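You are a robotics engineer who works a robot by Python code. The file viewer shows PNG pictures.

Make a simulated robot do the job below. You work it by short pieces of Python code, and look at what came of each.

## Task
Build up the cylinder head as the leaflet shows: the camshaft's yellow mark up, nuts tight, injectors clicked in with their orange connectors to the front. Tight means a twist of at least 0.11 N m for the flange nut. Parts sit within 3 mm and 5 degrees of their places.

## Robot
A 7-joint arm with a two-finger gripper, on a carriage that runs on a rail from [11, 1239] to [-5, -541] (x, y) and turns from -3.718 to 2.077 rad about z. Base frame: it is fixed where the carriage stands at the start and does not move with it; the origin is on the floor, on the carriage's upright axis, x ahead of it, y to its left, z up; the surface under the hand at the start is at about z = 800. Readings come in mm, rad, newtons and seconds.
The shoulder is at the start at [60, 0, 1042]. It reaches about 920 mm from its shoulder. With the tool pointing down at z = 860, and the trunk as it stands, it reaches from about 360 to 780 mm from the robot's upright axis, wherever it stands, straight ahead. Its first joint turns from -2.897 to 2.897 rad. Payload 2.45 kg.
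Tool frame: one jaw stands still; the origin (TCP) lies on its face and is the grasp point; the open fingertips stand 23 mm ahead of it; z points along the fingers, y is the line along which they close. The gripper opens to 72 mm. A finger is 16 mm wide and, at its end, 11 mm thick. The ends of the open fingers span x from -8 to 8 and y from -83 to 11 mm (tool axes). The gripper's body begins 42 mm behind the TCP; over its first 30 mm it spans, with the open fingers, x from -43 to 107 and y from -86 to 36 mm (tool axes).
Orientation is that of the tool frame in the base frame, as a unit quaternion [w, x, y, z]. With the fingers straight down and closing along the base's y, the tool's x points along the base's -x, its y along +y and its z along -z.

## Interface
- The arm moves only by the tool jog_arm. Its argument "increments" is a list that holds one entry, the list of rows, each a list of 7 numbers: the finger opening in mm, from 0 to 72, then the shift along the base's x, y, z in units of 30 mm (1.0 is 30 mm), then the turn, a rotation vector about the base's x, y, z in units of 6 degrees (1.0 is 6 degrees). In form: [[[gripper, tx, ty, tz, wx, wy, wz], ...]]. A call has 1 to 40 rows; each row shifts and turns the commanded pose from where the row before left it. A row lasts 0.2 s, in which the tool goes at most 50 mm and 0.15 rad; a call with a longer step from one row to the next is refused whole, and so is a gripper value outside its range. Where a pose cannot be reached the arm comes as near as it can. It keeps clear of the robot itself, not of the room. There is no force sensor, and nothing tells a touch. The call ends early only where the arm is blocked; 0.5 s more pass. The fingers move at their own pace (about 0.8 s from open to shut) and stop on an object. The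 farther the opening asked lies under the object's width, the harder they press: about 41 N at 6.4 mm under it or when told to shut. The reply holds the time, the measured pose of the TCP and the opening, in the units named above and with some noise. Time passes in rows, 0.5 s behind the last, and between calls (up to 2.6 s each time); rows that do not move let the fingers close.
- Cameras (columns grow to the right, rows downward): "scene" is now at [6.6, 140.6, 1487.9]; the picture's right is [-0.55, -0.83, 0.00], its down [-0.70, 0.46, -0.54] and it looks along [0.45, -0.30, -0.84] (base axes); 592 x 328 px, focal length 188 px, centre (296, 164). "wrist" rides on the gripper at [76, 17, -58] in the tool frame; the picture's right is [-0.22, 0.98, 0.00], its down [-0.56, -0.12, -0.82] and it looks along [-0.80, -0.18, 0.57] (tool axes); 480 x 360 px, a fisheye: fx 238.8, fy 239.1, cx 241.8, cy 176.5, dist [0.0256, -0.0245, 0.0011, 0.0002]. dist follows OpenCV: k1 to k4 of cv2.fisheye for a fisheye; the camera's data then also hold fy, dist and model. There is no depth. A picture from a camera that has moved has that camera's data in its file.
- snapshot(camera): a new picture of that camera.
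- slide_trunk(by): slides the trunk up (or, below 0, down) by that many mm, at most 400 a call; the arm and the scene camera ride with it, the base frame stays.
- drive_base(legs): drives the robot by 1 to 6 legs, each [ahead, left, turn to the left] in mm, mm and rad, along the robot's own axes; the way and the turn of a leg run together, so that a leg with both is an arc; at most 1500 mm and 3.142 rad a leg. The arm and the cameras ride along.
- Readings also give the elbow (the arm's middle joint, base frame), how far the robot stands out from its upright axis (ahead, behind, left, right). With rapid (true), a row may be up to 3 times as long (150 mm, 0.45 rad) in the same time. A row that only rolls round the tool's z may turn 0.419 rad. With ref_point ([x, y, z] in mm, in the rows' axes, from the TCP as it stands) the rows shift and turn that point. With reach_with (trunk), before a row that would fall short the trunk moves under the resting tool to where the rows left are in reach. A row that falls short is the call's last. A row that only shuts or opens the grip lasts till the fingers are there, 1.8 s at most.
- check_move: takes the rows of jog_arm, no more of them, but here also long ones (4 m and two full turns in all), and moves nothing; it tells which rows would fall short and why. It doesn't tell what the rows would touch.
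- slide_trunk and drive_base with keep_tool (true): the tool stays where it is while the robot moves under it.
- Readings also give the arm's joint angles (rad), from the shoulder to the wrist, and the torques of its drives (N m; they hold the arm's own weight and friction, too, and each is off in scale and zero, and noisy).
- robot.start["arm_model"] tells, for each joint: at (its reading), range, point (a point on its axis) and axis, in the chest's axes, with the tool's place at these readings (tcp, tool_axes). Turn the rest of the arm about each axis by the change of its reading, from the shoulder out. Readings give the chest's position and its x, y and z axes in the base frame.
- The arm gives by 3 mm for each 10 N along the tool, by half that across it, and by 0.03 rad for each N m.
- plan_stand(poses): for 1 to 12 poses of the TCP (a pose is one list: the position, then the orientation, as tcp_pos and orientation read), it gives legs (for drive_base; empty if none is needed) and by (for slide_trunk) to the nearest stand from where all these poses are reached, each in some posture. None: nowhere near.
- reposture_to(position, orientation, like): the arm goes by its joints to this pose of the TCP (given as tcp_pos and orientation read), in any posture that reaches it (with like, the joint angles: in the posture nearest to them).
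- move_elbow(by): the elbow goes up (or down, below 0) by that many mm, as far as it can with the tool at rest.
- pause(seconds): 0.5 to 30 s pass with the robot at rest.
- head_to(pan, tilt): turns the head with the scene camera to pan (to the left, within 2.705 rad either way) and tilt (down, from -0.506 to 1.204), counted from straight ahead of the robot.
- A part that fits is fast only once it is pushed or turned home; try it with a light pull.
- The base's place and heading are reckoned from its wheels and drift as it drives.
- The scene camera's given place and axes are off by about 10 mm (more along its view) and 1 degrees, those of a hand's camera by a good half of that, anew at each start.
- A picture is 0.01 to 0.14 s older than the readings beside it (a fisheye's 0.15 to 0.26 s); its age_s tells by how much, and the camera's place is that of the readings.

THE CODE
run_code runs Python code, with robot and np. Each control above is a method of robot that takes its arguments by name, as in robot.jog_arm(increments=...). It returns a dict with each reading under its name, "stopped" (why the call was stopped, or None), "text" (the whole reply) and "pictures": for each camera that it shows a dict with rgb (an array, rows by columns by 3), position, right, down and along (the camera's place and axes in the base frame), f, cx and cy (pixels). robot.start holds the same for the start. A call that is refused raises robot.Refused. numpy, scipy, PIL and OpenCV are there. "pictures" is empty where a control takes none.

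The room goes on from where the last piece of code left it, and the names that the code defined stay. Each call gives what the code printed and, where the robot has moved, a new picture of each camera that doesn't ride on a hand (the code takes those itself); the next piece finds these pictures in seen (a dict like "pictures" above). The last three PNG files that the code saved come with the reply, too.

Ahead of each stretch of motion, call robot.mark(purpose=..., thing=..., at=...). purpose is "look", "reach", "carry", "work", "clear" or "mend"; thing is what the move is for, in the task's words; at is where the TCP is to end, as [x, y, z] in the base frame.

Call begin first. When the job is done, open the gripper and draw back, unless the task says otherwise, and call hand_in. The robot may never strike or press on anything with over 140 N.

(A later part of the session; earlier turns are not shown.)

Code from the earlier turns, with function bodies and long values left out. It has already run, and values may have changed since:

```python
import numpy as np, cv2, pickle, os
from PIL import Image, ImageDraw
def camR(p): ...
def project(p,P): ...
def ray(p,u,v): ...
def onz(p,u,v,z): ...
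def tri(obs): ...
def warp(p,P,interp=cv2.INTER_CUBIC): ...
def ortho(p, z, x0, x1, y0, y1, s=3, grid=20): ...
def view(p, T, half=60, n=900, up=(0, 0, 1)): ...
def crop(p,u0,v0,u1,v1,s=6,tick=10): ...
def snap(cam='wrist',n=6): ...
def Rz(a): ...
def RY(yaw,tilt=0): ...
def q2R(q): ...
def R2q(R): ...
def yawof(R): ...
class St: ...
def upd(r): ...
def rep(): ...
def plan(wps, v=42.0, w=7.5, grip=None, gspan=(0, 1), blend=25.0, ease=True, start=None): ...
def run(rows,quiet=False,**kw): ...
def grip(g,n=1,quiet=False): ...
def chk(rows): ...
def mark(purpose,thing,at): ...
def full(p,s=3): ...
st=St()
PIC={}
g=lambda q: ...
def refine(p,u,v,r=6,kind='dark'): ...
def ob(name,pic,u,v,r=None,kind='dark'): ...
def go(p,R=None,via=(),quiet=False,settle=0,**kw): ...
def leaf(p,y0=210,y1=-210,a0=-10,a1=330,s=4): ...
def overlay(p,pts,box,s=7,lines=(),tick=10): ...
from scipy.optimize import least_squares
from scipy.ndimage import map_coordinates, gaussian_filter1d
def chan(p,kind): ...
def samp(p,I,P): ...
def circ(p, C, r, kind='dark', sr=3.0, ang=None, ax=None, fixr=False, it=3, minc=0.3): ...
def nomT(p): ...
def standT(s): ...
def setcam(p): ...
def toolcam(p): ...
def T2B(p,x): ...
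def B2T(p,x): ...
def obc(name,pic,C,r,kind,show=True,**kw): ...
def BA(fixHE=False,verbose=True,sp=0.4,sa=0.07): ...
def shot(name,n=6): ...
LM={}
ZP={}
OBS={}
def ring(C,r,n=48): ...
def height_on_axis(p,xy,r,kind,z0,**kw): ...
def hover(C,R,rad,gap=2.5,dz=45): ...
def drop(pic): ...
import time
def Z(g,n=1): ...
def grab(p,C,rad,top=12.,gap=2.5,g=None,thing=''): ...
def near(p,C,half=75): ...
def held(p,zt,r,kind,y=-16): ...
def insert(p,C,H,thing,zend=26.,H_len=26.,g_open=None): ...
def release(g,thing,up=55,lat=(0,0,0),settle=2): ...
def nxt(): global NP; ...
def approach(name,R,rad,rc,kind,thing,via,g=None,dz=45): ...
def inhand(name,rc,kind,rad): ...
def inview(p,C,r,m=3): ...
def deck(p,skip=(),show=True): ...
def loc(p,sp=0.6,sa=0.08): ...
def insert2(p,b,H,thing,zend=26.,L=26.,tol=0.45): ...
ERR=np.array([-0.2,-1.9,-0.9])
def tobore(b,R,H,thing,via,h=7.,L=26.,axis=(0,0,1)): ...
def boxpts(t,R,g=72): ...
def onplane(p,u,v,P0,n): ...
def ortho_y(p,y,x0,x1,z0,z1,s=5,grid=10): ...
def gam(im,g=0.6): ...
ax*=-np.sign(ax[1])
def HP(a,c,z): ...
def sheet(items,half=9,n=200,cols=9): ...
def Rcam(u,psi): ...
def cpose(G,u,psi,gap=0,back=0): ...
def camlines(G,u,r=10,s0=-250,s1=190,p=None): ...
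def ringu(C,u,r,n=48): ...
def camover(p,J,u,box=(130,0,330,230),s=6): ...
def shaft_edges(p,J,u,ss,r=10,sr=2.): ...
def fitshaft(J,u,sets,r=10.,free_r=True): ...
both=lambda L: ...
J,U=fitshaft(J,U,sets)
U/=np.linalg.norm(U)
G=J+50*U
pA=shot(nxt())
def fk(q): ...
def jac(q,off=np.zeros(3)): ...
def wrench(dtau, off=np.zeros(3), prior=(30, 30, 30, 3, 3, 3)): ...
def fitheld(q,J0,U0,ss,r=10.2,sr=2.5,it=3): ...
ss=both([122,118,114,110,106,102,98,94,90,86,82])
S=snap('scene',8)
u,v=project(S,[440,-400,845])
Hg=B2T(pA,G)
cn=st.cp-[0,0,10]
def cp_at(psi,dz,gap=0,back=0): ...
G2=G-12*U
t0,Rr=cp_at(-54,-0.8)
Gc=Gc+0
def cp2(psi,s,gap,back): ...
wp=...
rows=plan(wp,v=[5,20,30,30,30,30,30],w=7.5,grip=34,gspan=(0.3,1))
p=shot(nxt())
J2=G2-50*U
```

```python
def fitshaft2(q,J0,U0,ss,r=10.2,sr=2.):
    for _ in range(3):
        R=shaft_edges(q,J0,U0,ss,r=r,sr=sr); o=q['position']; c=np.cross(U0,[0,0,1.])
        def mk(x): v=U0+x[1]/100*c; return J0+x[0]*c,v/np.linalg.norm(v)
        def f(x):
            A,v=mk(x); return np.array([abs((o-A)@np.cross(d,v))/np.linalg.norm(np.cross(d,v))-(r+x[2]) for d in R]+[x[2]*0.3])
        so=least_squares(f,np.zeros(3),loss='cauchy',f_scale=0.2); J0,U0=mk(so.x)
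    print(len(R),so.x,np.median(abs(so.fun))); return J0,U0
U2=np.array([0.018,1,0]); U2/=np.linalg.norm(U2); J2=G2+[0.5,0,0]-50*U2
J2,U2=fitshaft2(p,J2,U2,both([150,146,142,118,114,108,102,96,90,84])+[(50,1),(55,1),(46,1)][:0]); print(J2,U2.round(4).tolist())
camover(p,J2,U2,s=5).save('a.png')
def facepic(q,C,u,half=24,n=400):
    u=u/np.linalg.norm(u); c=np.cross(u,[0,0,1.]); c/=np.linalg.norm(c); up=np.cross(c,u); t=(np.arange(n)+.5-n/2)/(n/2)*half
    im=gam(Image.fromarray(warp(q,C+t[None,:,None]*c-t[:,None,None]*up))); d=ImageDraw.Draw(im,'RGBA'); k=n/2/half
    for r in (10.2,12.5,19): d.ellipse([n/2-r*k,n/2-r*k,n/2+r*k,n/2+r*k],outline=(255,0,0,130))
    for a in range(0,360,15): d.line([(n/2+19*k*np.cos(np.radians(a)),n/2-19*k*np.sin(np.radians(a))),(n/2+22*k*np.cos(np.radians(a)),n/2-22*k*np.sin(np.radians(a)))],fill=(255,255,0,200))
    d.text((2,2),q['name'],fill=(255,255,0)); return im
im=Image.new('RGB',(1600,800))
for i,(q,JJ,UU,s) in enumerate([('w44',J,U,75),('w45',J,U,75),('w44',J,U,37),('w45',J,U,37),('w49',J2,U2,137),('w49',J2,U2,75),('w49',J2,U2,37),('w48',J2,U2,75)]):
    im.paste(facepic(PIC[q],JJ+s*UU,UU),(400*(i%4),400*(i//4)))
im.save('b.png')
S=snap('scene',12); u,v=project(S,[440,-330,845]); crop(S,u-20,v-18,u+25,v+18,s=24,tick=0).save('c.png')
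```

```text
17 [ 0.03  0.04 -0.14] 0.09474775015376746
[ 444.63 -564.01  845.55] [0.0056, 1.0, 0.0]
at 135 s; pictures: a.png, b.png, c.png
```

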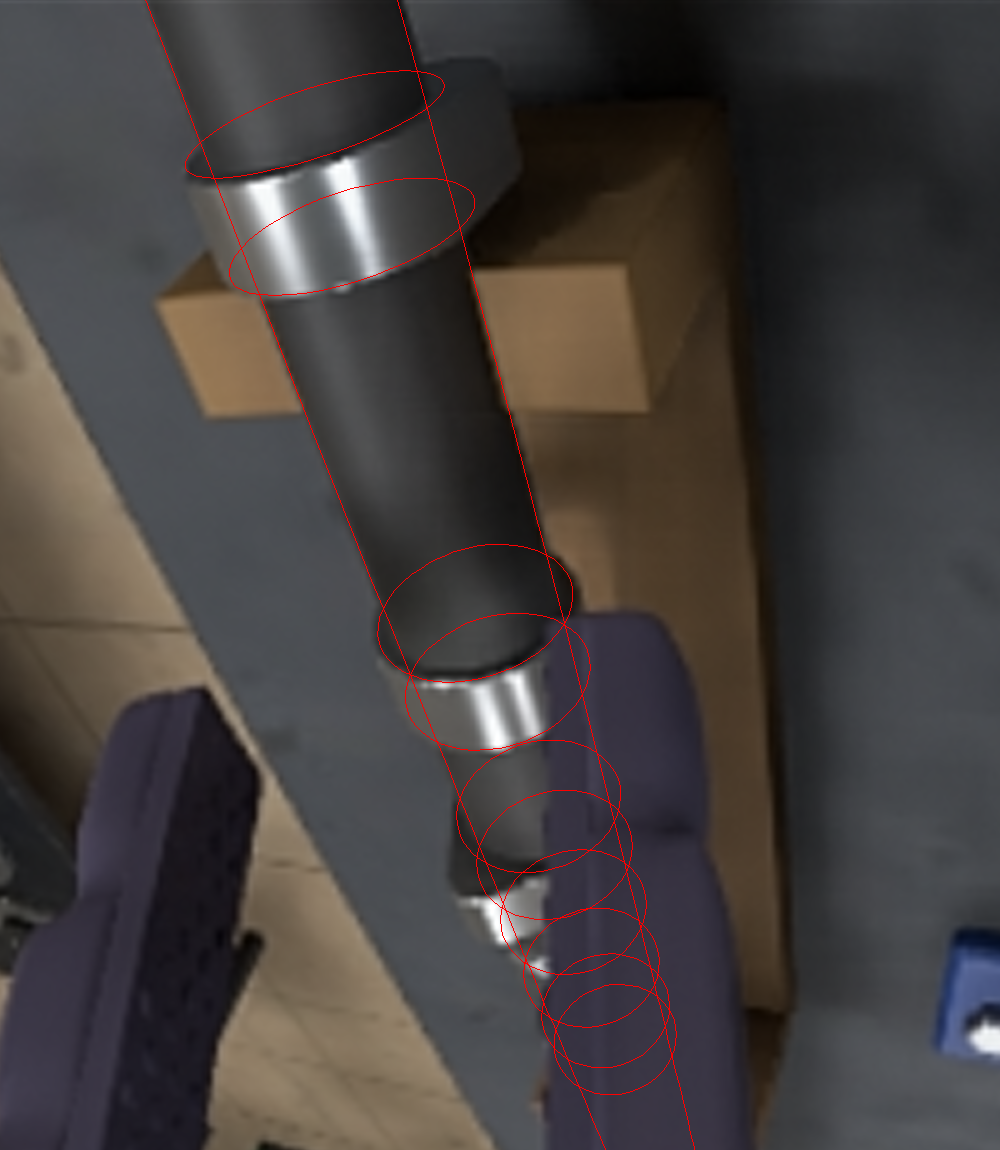

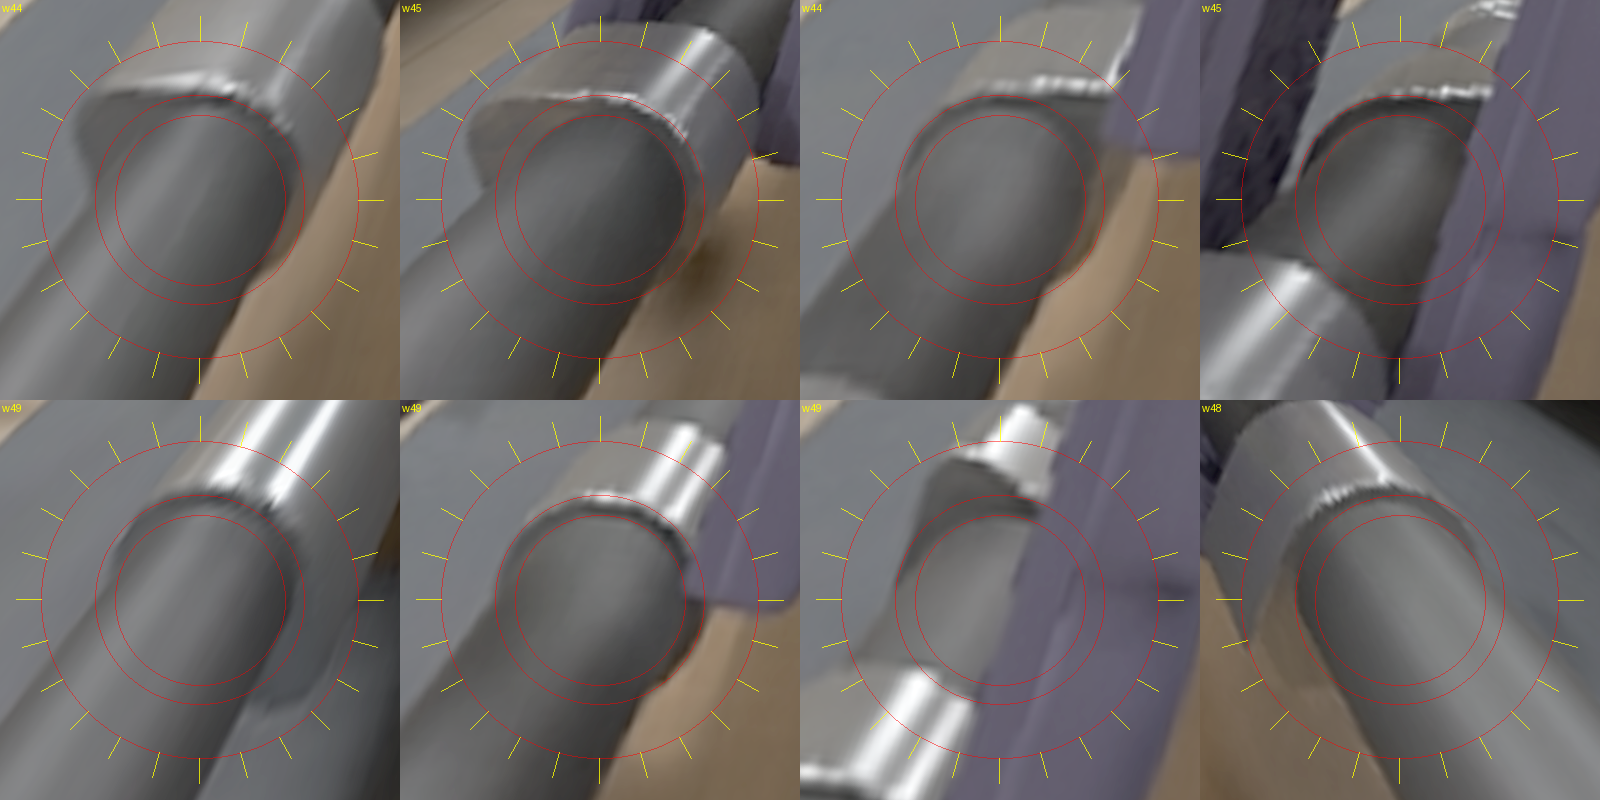

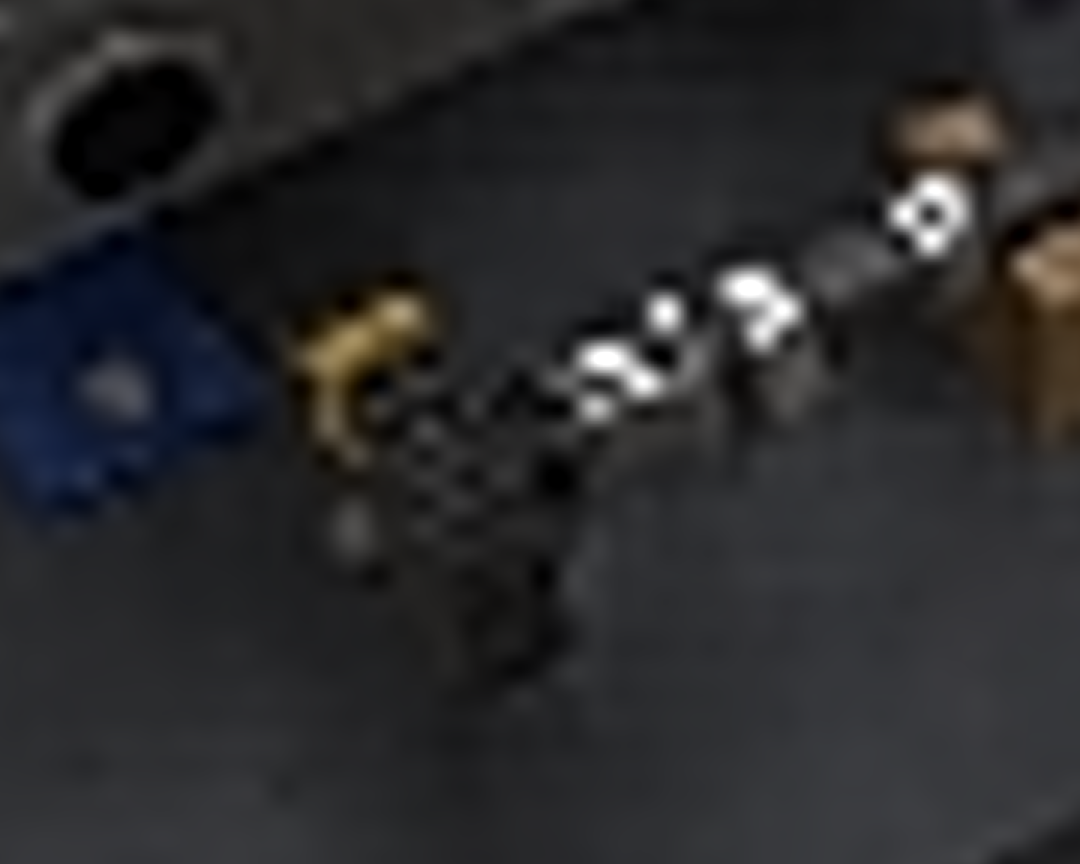

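```python
G3=J2+85*U2; e=p['T'][0]-st.cp; print(e); e=np.array([0.4,-1.6,-1.3]); Hc=np.array([0,-10.3,15.])
t1,R1=cpose(G3,U2,18,2.5,14); t2,_=cpose(G3,U2,18,0.4,0)
mark('reach','camshaft',t2)
run(plan([(t1-e,R1),(cpose(G3,U2,18,1.8,3)[0]-e,R1),(t2-e,R1)],v=[18,9,4])+Z(34)); tauA=st.tau.copy()
run(Z(0,2)); pA=shot(nxt()); print(B2T(pA,G3)); off=G3-pA['T'][0]
mark('carry','camshaft',st.pos+[0,0,8])
go(st.cp+[0,0,13],v=5,ease=False,settle=3); print(st.tau-tauA,wrench(st.tau-tauA,off),wrench(st.tau-tauA,off,(2,2,30,3,.1,.1)))
p=shot(nxt()); Jt=B2T(pA,J2); Ut=pA['T'][1].T@U2
im=Image.new('RGB',(1760,920)); im.paste(camover(toolcam(pA),Jt,Ut,box=(100,0,320,230),s=4),(0,0)); im.paste(camover(toolcam(p),Jt,Ut,box=(100,0,320,230),s=4),(880,0)); im.save('a.png')
print(pA['T'][0],p['T'][0])
```

```text
[ 1.18 -1.86 -1.98]
t 136.4 pos [ 459.1 -479.4  856.2] err [-0.41 -1.9  -1.61] yaw -90.7 rerr [ 0.05 -0.1  -0.43] w 33.8 
  q [ 0.37  0.79 -0.02  1.89 -0.38  0.89  1.08] tau [  0.   -22.98   0.04  -4.96  -0.14   0.44  -0.01] stop None
t 137.4 pos [ 459.  -480.2  855.7] err [-0.51 -2.7  -2.11] yaw -90.7 rerr [ 0.13 -0.02 -0.44] w 20.2 
  q [ 0.37  0.79 -0.02  1.89 -0.38  0.89  1.08] tau [ -0.42 -22.71   0.6   -5.82  -0.02   0.13  -0.05] stop None
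[  0.91 -10.76  14.43]
t 138.9 pos [ 460.3 -478.6  869.5] err [ 0.79 -1.1  -1.31] yaw -90.6 rerr [ 0.38 -0.43 -0.4 ] w 20.2 
  q [ 0.38  0.76 -0.02  1.89 -0.37  0.91  1.06] tau [  0.03 -30.47  -0.4   -6.95  -0.45   1.35   0.04] stop None
[ 0.03 -7.49 -0.44 -1.99 -0.31  0.91  0.05] [-0.53  0.22 17.41 -0.24 -0.04  0.02] [-0.33  0.12 17.35 -0.21  0.    0.01]
[ 459.77 -480.12  855.94] [ 460.6  -479.08  868.9 ]
at 139 s; pictures: scene, a.png
```

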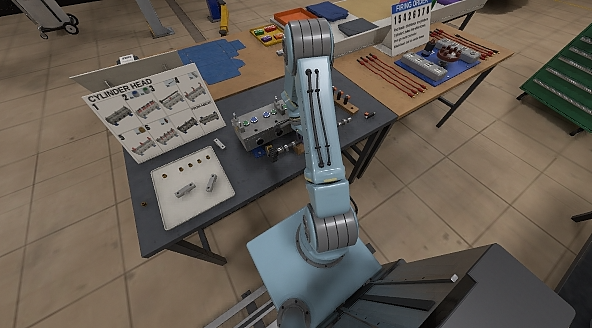

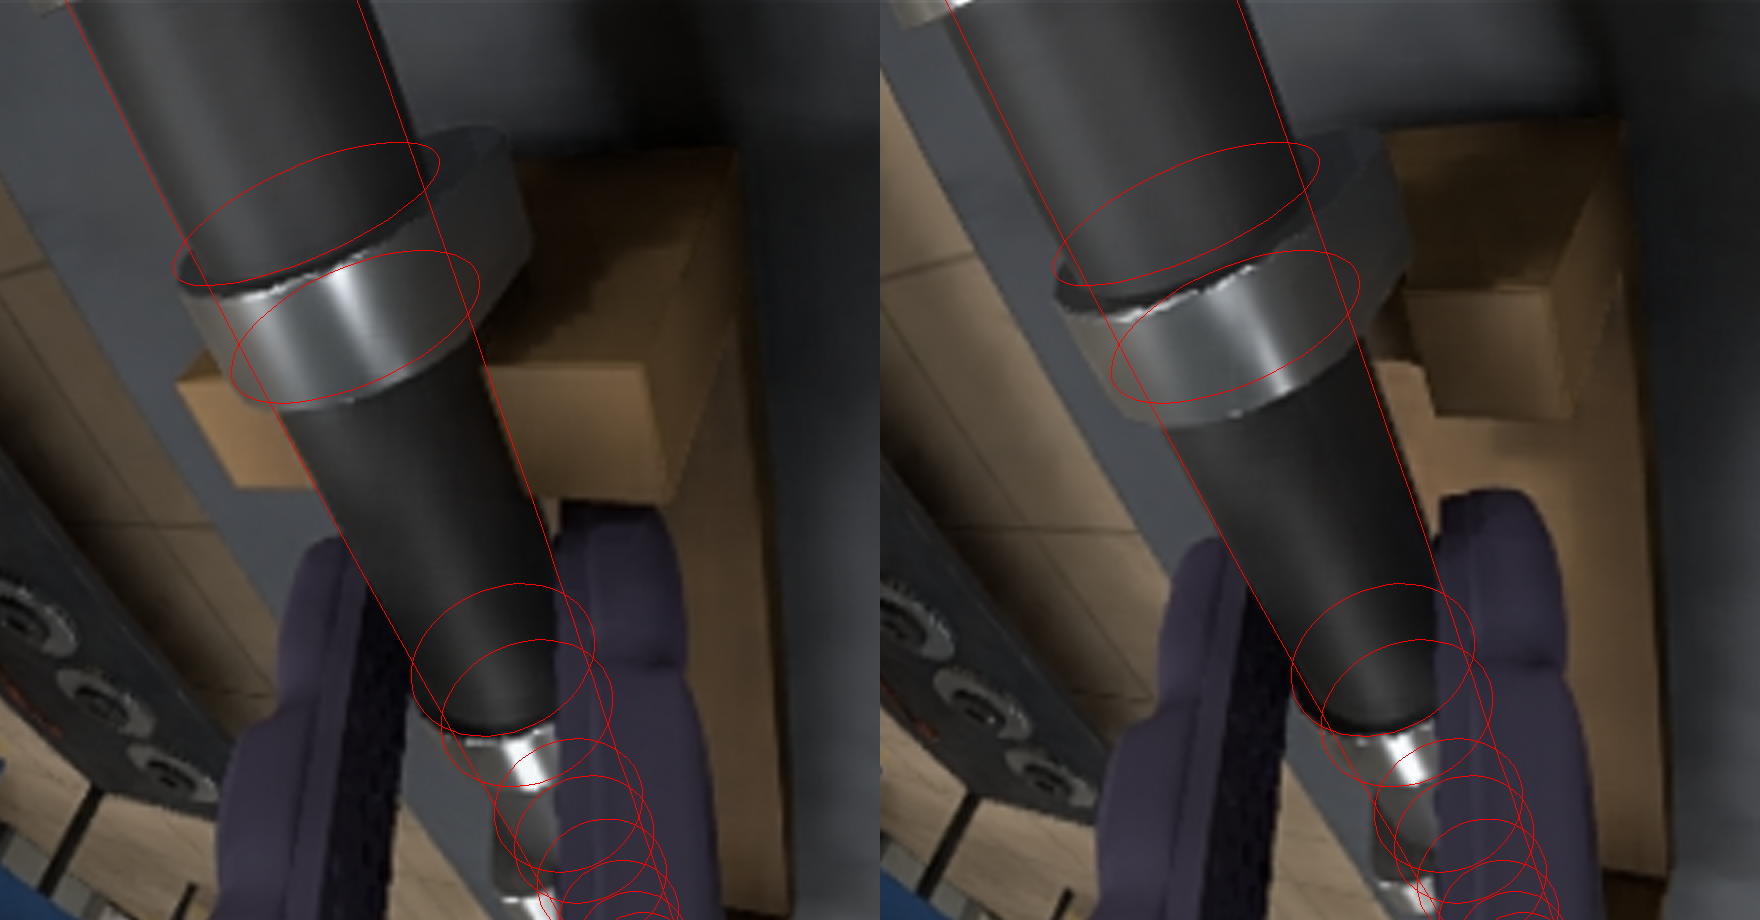

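```python
def fittilt(q,Gp,U0,ss,s0=85,r=10.1):
    for k in range(4):
        R=shaft_edges(q,Gp-s0*U0,U0,ss,r=r,sr=2.5 if k<2 else 1.3); o=q['position']; c=np.cross(U0,[0,0,1.]); up=np.cross(c,U0)
        def mk(x): v=U0+x[0]/100*c+x[1]/100*up; return v/np.linalg.norm(v)
        def f(x):
            v=mk(x); return np.array([abs((o-Gp)@np.cross(d,v))/np.linalg.norm(np.cross(d,v))-r for d in R])
        so=least_squares(f,np.zeros(2),loss='cauchy',f_scale=0.2); U0=mk(so.x)
    print(len(R),np.median(abs(so.fun)),'tilt %.2f yaw %.2f'%(np.degrees(np.arcsin(U0[2])),np.degrees(np.arctan2(-U0[0],U0[1])))); return U0
Hg=B2T(pA,G3); ss=both([154,152,150,148,146,144,142,116,112,108,104,100])
Ua=fittilt(pA,G3,U2,ss); Gp=T2B(p,Hg); Ub=fittilt(p,Gp,U2+[0,0,0.05],ss); print(Gp,Gp-185*Ub,Gp-170*Ub)
camover(p,Gp-85*Ub,Ub,box=(100,0,320,230),s=4).save('a.png')
S=snap('scene',12); crop(S,255,100,375,175,s=12,tick=0).save('c.png')
```

```text
20 0.061752573824794155 tilt 0.72 yaw -1.52
22 0.06168812856422434 tilt 3.35 yaw -2.56
[ 446.01 -477.9   858.39] [ 437.74 -662.4   847.57] [ 438.41 -647.44  848.45]
at 139 s; pictures: a.png, c.png
```

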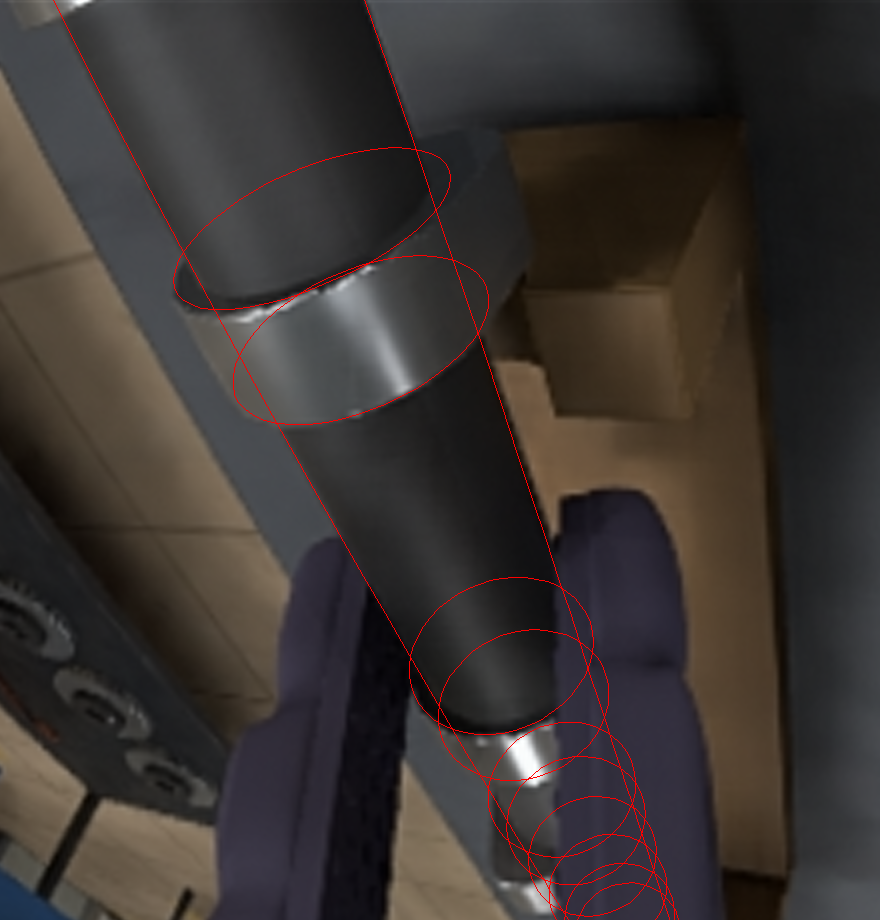

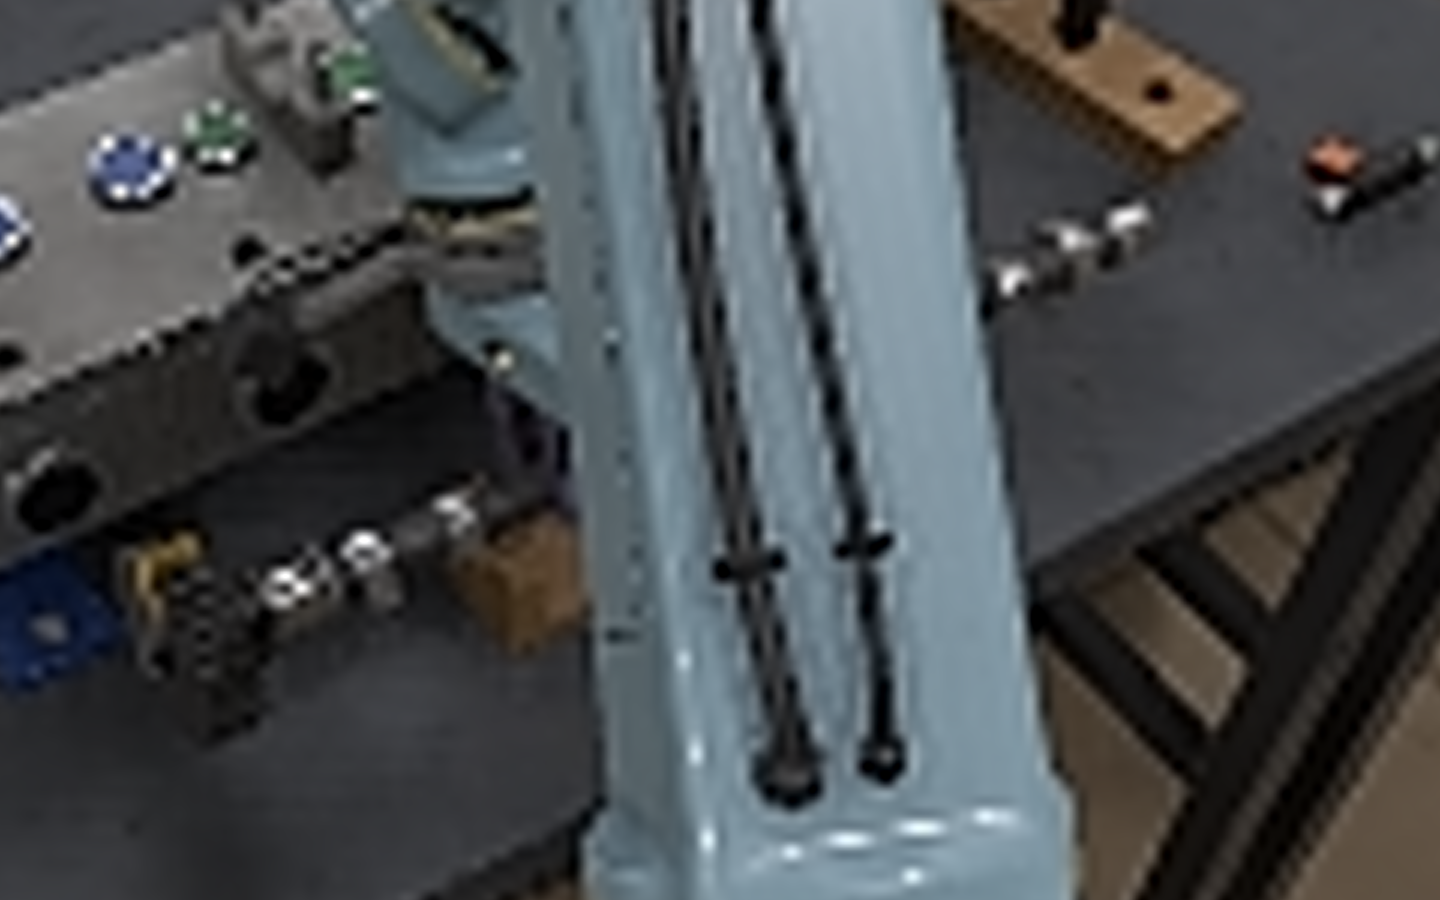

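```python
mark('mend','camshaft',pA['T'][0])
go(st.cp-[0.5,0,13.3],v=5,ease=False,settle=1); W=wrench(st.tau-tauA,off); print(W)
if W[2]>8: 
    go(st.cp-[0,0,2.5],v=3,ease=False); print(wrench(st.tau-tauA,off))
p=shot(nxt()); print(p['T'][0],pA['T'][0]); camover(p,J2,U2,box=(100,0,320,230),s=4).save('a.png')
```

```text
t 139.8 pos [ 458.9 -478.9  858.2] err [-0.11 -1.4   0.69] yaw -91.1 rerr [-0.39  0.31 -0.6 ] w 20.2 
  q [ 0.36  0.79 -0.03  1.89 -0.38  0.89  1.08] tau [ -1.18 -28.47   0.28  -6.67  -0.23   1.09  -0.13] stop None
[ 1.46  1.24 12.83 -0.03  0.19  0.14]
t 140.3 pos [ 459.  -478.9  858.2] err [-0.01 -1.4   3.19] yaw -91.0 rerr [-0.54  0.3  -0.5 ] w 20.2 
  q [ 0.36  0.79 -0.03  1.89 -0.38  0.89  1.08] tau [ -0.46 -24.6   -0.24  -5.73  -0.37   0.57  -0.26] stop None
[ 1.24 -0.77  3.97  0.18  0.3   0.18]
[ 459.39 -479.51  857.87] [ 459.77 -480.12  855.94]
at 140 s; pictures: scene, a.png
```

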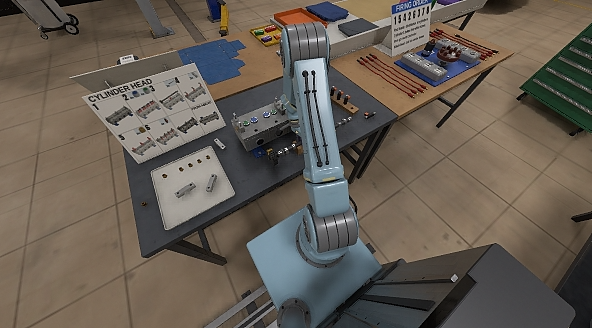

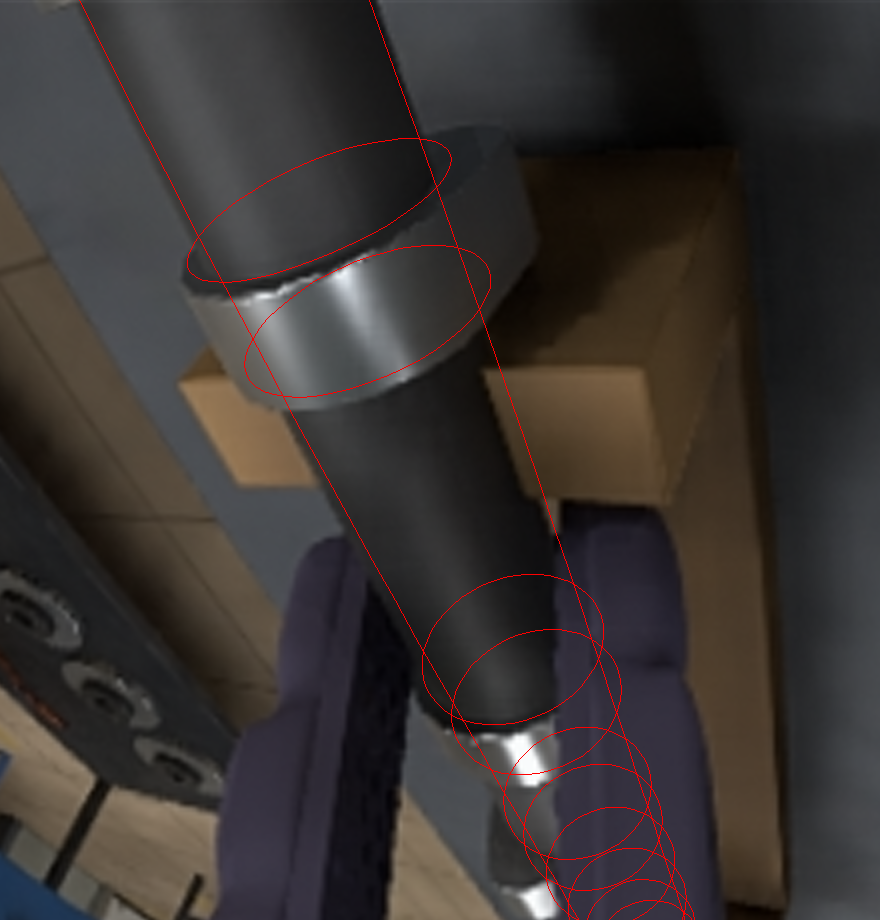

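```python
U2=np.array([0.010,1,0]); U2/=np.linalg.norm(U2); G4=G3-16.5*U2; e=np.array([0.1,-1.9,-1.6])
Hc=np.array([0,-12.6,13.5]); t2,R1=cpose(G4,U2,18,0.4,0)
mark('reach','camshaft',t2)
st.g=36.; rows=Z(36)+plan([(cpose(G3,U2,18,2.0,0)[0]-e,R1),(cpose(G4,U2,18,2.0,0)[0]-e,R1),(t2-e,R1)],v=[5,12,3],ease=False)+Z(36)
run(rows); tauA=st.tau.copy()
run(Z(0,2)); pA=shot(nxt()); print(B2T(pA,G4)); off=G4-pA['T'][0]
mark('carry','camshaft',st.pos+[0,0,15])
go(st.cp+[0,0,20],v=6,ease=False,settle=3); print(wrench(st.tau-tauA,off),wrench(st.tau-tauA,off,(2,2,30,3,.1,.1)))
p=shot(nxt()); Jt=B2T(pA,G4-68.5*U2); Ut=pA['T'][1].T@U2
im=Image.new('RGB',(1760,920)); im.paste(camover(toolcam(pA),Jt,Ut,box=(100,0,320,230),s=4),(0,0)); im.paste(camover(toolcam(p),Jt,Ut,box=(100,0,320,230),s=4),(880,0)); im.save('a.png')
print(pA['T'][0],p['T'][0])
```

```text
t 142.0 pos [ 461.7 -496.   853.6] err [ 0.33 -2.22 -2.37] yaw -90.8 rerr [ 0.5  -0.26 -0.41] w 35.5 
  q [ 0.4   0.8  -0.03  1.86 -0.37  0.9   1.04] tau [ -0.11 -23.75  -0.18  -4.48  -0.17   0.4    0.02] stop None
t 143.0 pos [ 461.2 -496.   853.7] err [-0.17 -2.22 -2.27] yaw -90.7 rerr [ 0.45 -0.18 -0.24] w 25.4 
  q [ 0.4   0.8  -0.03  1.86 -0.37  0.9   1.04] tau [ -0.38 -23.41  -0.21  -6.55  -0.33  -0.03  -0.08] stop None
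[  0.2  -12.78  12.94]
t 145.2 pos [ 460.8 -495.2  874.7] err [-0.57 -1.42 -1.27] yaw -90.7 rerr [ 0.13 -0.18 -0.19] w 25.4 
  q [ 0.41  0.76 -0.01  1.86 -0.41  0.95  1.04] tau [ -0.28 -30.8   -0.29  -7.19  -0.4    1.37   0.  ] stop None
[ 2.59 -0.63 16.48  0.18  0.57 -0.04] [ 0.56  0.08 17.05  0.06  0.04  0.  ]
[ 461.06 -496.01  853.95] [ 461.32 -495.62  874.55]
at 145 s; pictures: scene, a.png
```

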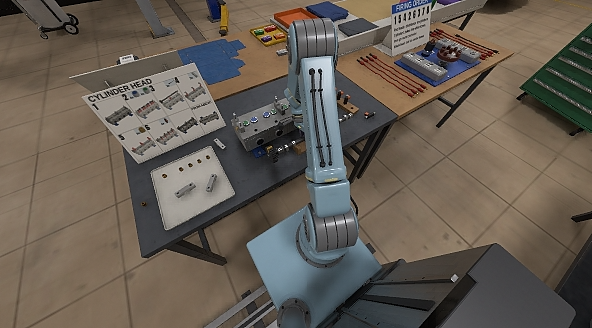

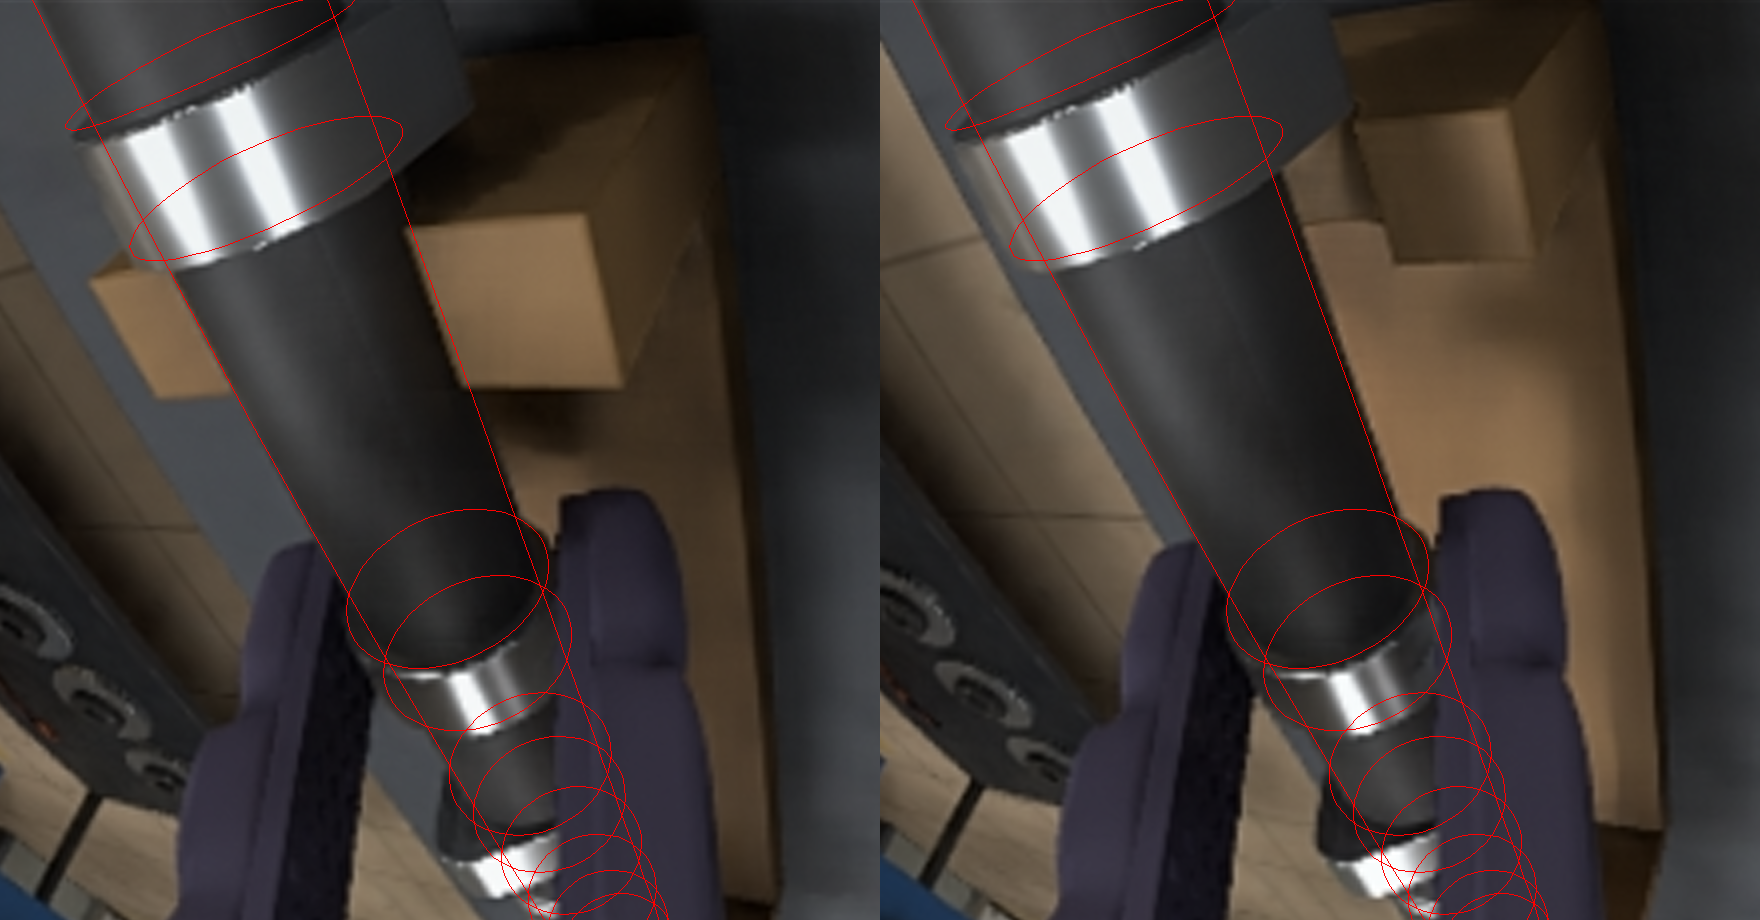

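```python
UH=-ax; Hc=B2T(pA,G4); GH=HP(-68.5,0,943.4); print(Hc,GH)
def cpH(G,psi): t,R=cpose(np.array(G,float),UH,psi); return t-ERR,R
mark('carry','camshaft',cpH(GH+[0,0,50],0)[0])
wp=[cpH([446,-480,905],14),cpH([462,-425,975],8),cpH([510,-399,1003],3),cpH([590,-398,1005],0),cpH(GH+[0,0,54],0)]
rows=plan(wp,v=[22,28,28,28,16]); chk(rows); run(rows+Z(0,3))
p=shot(nxt()); full(p,3).save('a.png'); deck(p); loc(p)
camover(toolcam(p),Jt,Ut,box=(100,0,320,230),s=4).save('b.png')
```

```text
[  0.2  -12.78  12.94] [ 616.53 -398.37  943.4 ]
every row is in reach
t 148.6 pos [ 629.6 -398.2 1009.9] err [ 0.1  -1.42 -1.34] yaw -90.8 rerr [ 0.   0.  -0.3] w 25.4 
  q [ 0.23  0.69  0.07  1.45 -0.38  1.19  1.12] tau [ -0.07 -34.93   0.94 -12.73  -0.08   0.41  -0.03] stop None
deck marks []
no marks
at 149 s; pictures: scene, a.png, b.png
```

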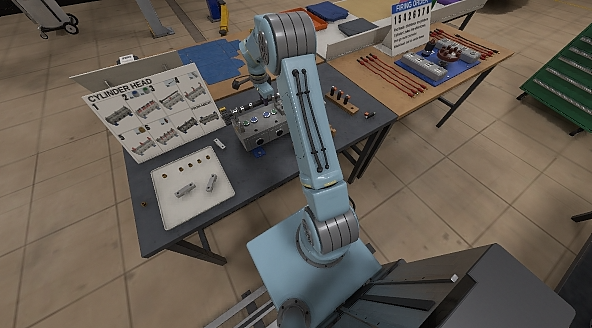

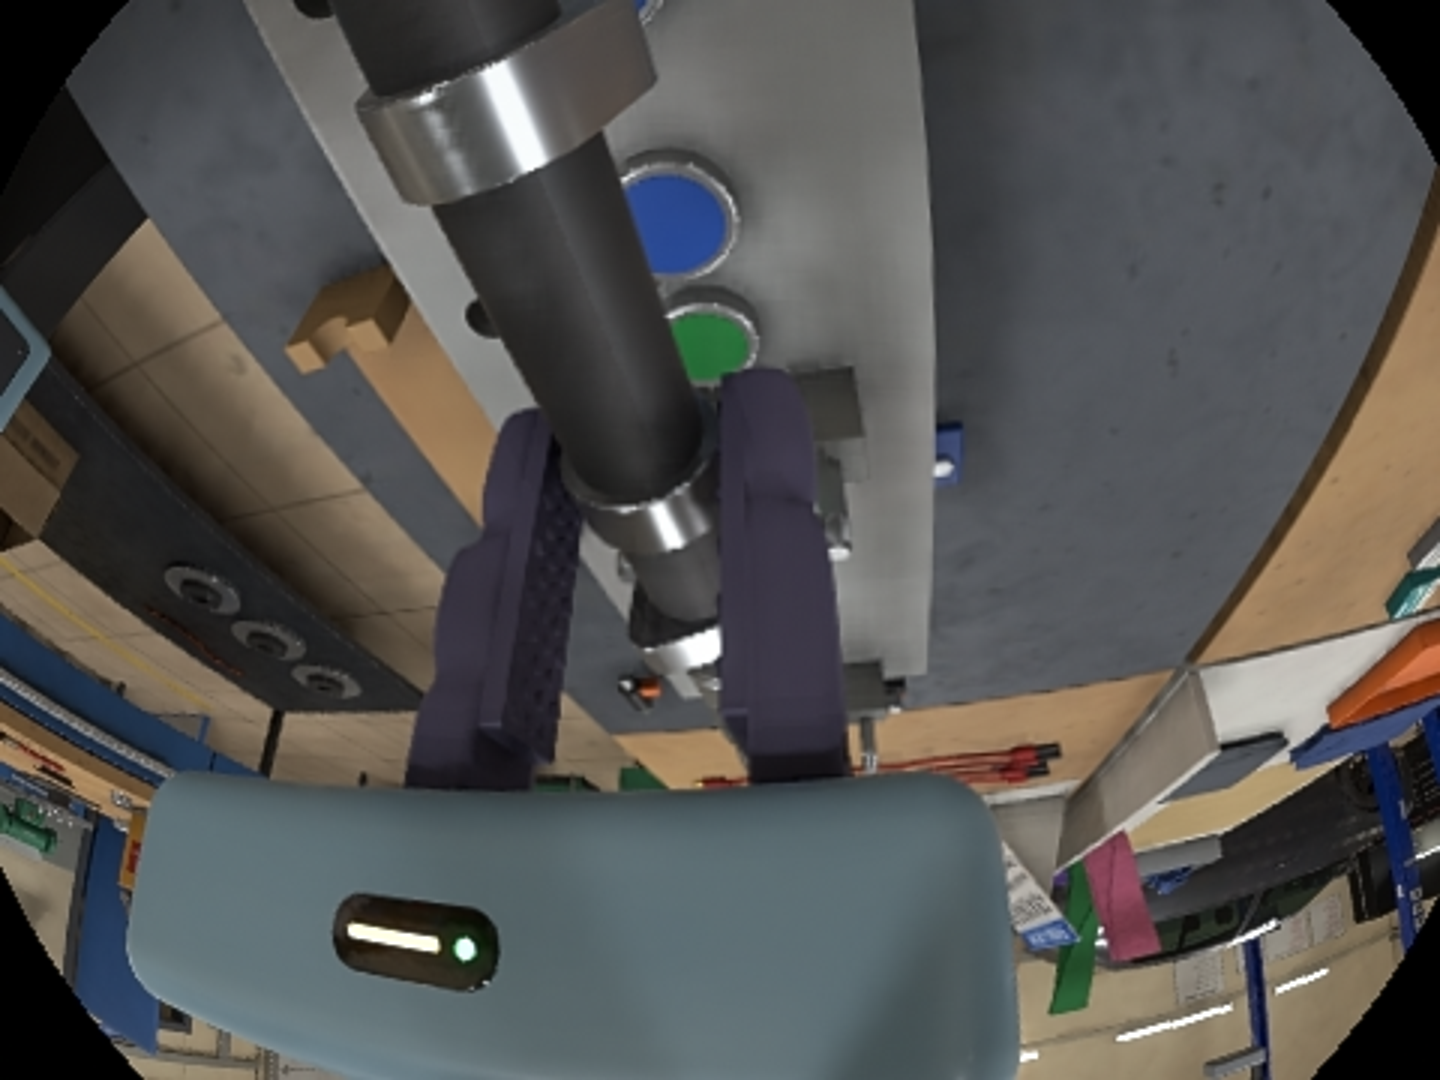

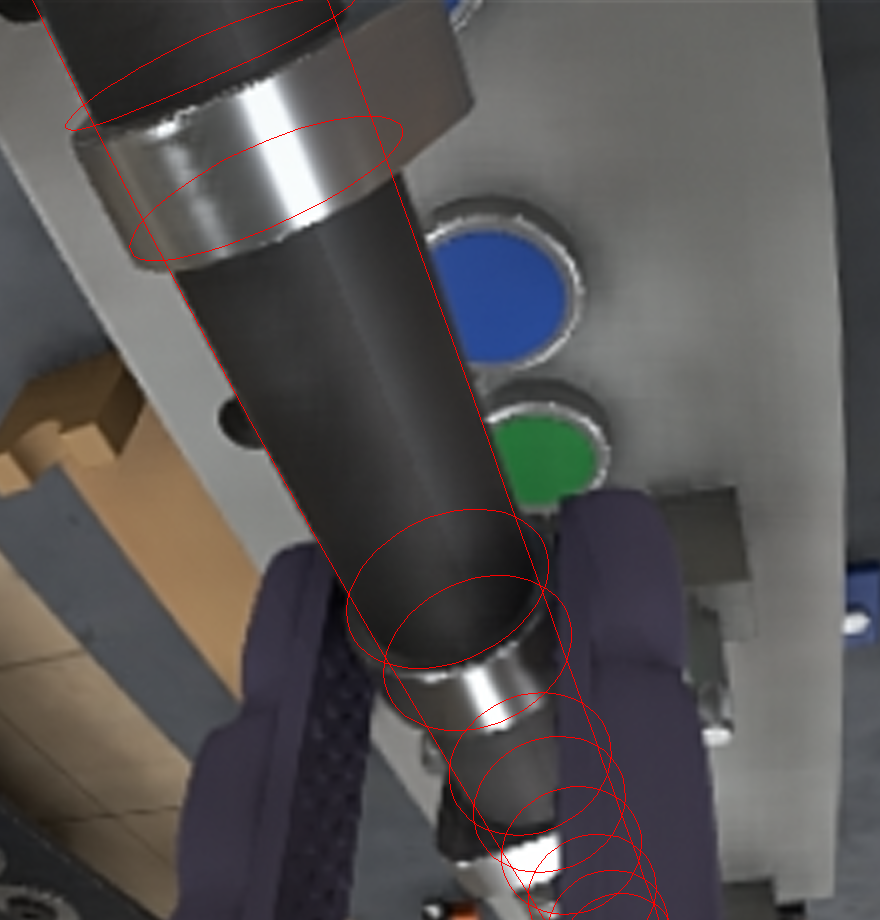

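```python
filled_at={1:9,2:13,3:17,4:37,5:43,6:22,7:28,8:33}
for i,k0 in filled_at.items():
    n='t%d'%i; kind,rc=('green',11.4) if i in(1,4,5,8) else ('blue',13.45); C=LM['b%d'%i]+[0,0,8]; LM[n]=C.copy(); ZP[n]='ttop'
    for q in PIC:
        if int(q[1:])<k0 or q in('w8','w21') or PIC[q]['position'][2]<1000 or not inview(PIC[q],C,rc+2) or np.linalg.norm(PIC[q]['position']-C)>260: continue
        o=circ(PIC[q],C,rc,kind,sr=2.2)
        if o and o[2]<0.13 and o[3]>0.9 and abs(o[1]-rc)<0.25 and np.linalg.norm(o[0]-C)<2: OBS.setdefault(n,{})[q]=tuple(project(PIC[q],o[0]))
    print(n,list(OBS.get(n,{})))
pn=p['name']
obc('t3',pn,LM['t3'],13.5,'blue',ang=[(-110,110)],fixr=True); obc('t4',pn,LM['t4'],11.5,'green',ang=[(-70,110)],fixr=True)
t0=time.time(); BA(verbose=['t%d'%i for i in range(1,9)]+['b3','i2']); print(time.time()-t0, p['d'])
```

```text
t1 ['w9', 'w13', 'w16', 'w17']
t2 ['w13', 'w16', 'w17', 'w22']
t3 ['w17', 'w20', 'w22', 'w28']
t4 ['w37']
t5 ['w43']
t6 ['w22', 'w25', 'w26', 'w27', 'w28', 'w43']
t7 ['w31', 'w32', 'w33']
t8 ['w33']
t3 w55 [ 616.21 -398.12  923.4 ] r 13.50 res 0.06 ok 1.00
t4 w55 [ 615.18 -436.28  923.42] r 11.50 res 0.06 ok 1.00
HE [ 4.76  1.39 -2.34 -0.17  0.26 -0.2 ] sd [0.17 0.15 0.98 0.04 0.05 0.04] cost 141.6287517059644 n 278
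stand 0 [ 0.11  0.27  0.05 -0.01 -0.02 -0.02]
  i2 [ 560.36 -416.51  915.45] [0.1 0.  0.1 0.1 0.1 0.2]
  b3 [ 616.37 -398.04  915.43] [0.1 0.  0.1 0.1 0.3]
  t1 [ 617.51 -298.37  923.47] [0.2 0.  0.1 0.1]
  t2 [ 617.4  -336.58  923.48] [0.1 0.  0.  0.1]
  t3 [ 616.73 -398.15  923.46] [0.1 0.2 0.1 0.1 0.1]
  t4 [ 615.75 -436.15  923.47] [0.1 0.1]
  t5 [ 615.32 -498.35  923.47] [0.]
  t6 [ 615.07 -536.41  923.48] [0.1 0.1 0.  0.1 0.1 0.1]
  t7 [ 614.89 -597.95  923.47] [0.  0.1 0.1]
  t8 [ 614.06 -635.3   923.47] [0.]
14.776789426803589 [ 0.47 -0.18 -0.04 -0.   -0.02  0.01]
at 149 s; pictures: none, as the robot has not moved
```

```python
tc=toolcam(p)
def face_s(q,A,u,s,r=12.85,angs=range(-35,36,7),sr=1.6):
    # axial place of a lobe's rim edge, on the side that faces the camera
    d=q['position']-A; d-=u*(d@u); d/=np.linalg.norm(d); e=np.cross(u,d); I=np.log(np.asarray(q['rgb'],float).mean(-1)+10); out=[]
    for a in np.radians(list(angs)):
        t=np.linspace(s-sr,s+sr,41); val,uv=samp(q,I,A+t[:,None]*u+r*(np.cos(a)*d+np.sin(a)*e)); gr=abs(gaussian_filter1d(val,1.5,order=1)); out.append(t[gr[2:-2].argmax()+2])
    return np.array(out)
A0=np.array([-68.3,-12.7,12.94]); u0=np.array([1.,0,0])
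R=shaft_edges(tc,A0,u0,both([118,114,110,106,102,98,94,90,86]),r=10.1,sr=1.5)
def f(x):
    v=u0+[0,x[2]/100,x[3]/100]; v/=np.linalg.norm(v); A=A0+68.3*u0+[0,x[0],x[1]]
    return np.array([abs((tc['position']-A)@np.cross(d,v))/np.linalg.norm(np.cross(d,v))-10.1 for d in R]+[x[0]*0.3,x[1]*0.2,x[2]*0.4,x[3]*0.15])
so=least_squares(f,np.zeros(4),loss='cauchy',f_scale=0.15); print(len(R),so.x,np.median(abs(so.fun)))
A1=A0+[0,so.x[0],so.x[1]]
for s in (137,125,75,63): print(s,face_s(tc,A1,u0,s))
overlay(tc,[],(100,0,320,230),s=5,lines=camlines(A1,u0,10.1,-100,160,p=tc)+[A1+u0*s+12.85*np.stack([np.zeros(40),np.cos(np.linspace(0,6.29,40)),np.sin(np.linspace(0,6.29,40))],1) for s in (137,125,75,63,37)],tick=0).save('a.png')
im=Image.new('RGB',(1600,1000)); im.paste(gam(ortho(PIC['w0'],858,415,465,-400,-290,s=9,grid=5),0.8),(0,0)); im.paste(gam(ortho(PIC['w1'],858,415,465,-400,-290,s=9,grid=5),0.8),(0,500)); im.save('b.png')
```

```text
18 [ 0.41 -0.79  0.31  0.25] 0.0473034686086109
137 [137.16 136.28 136.2  136.52 136.28 136.52 136.04 135.96 136.28 136.28 136.92]
125 [125.   124.92 125.08 125.   124.92 125.   124.92 124.92 124.84 124.76 124.76]
75 [75.64 74.76 76.36 76.44 76.44 75.96 76.36 76.44 76.36 75.48 75.24]
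63 [62.28 64.12 64.28 64.12 64.2  64.2  64.36 64.28 64.12 64.12 63.4 ]
at 149 s; pictures: a.png, b.png
```

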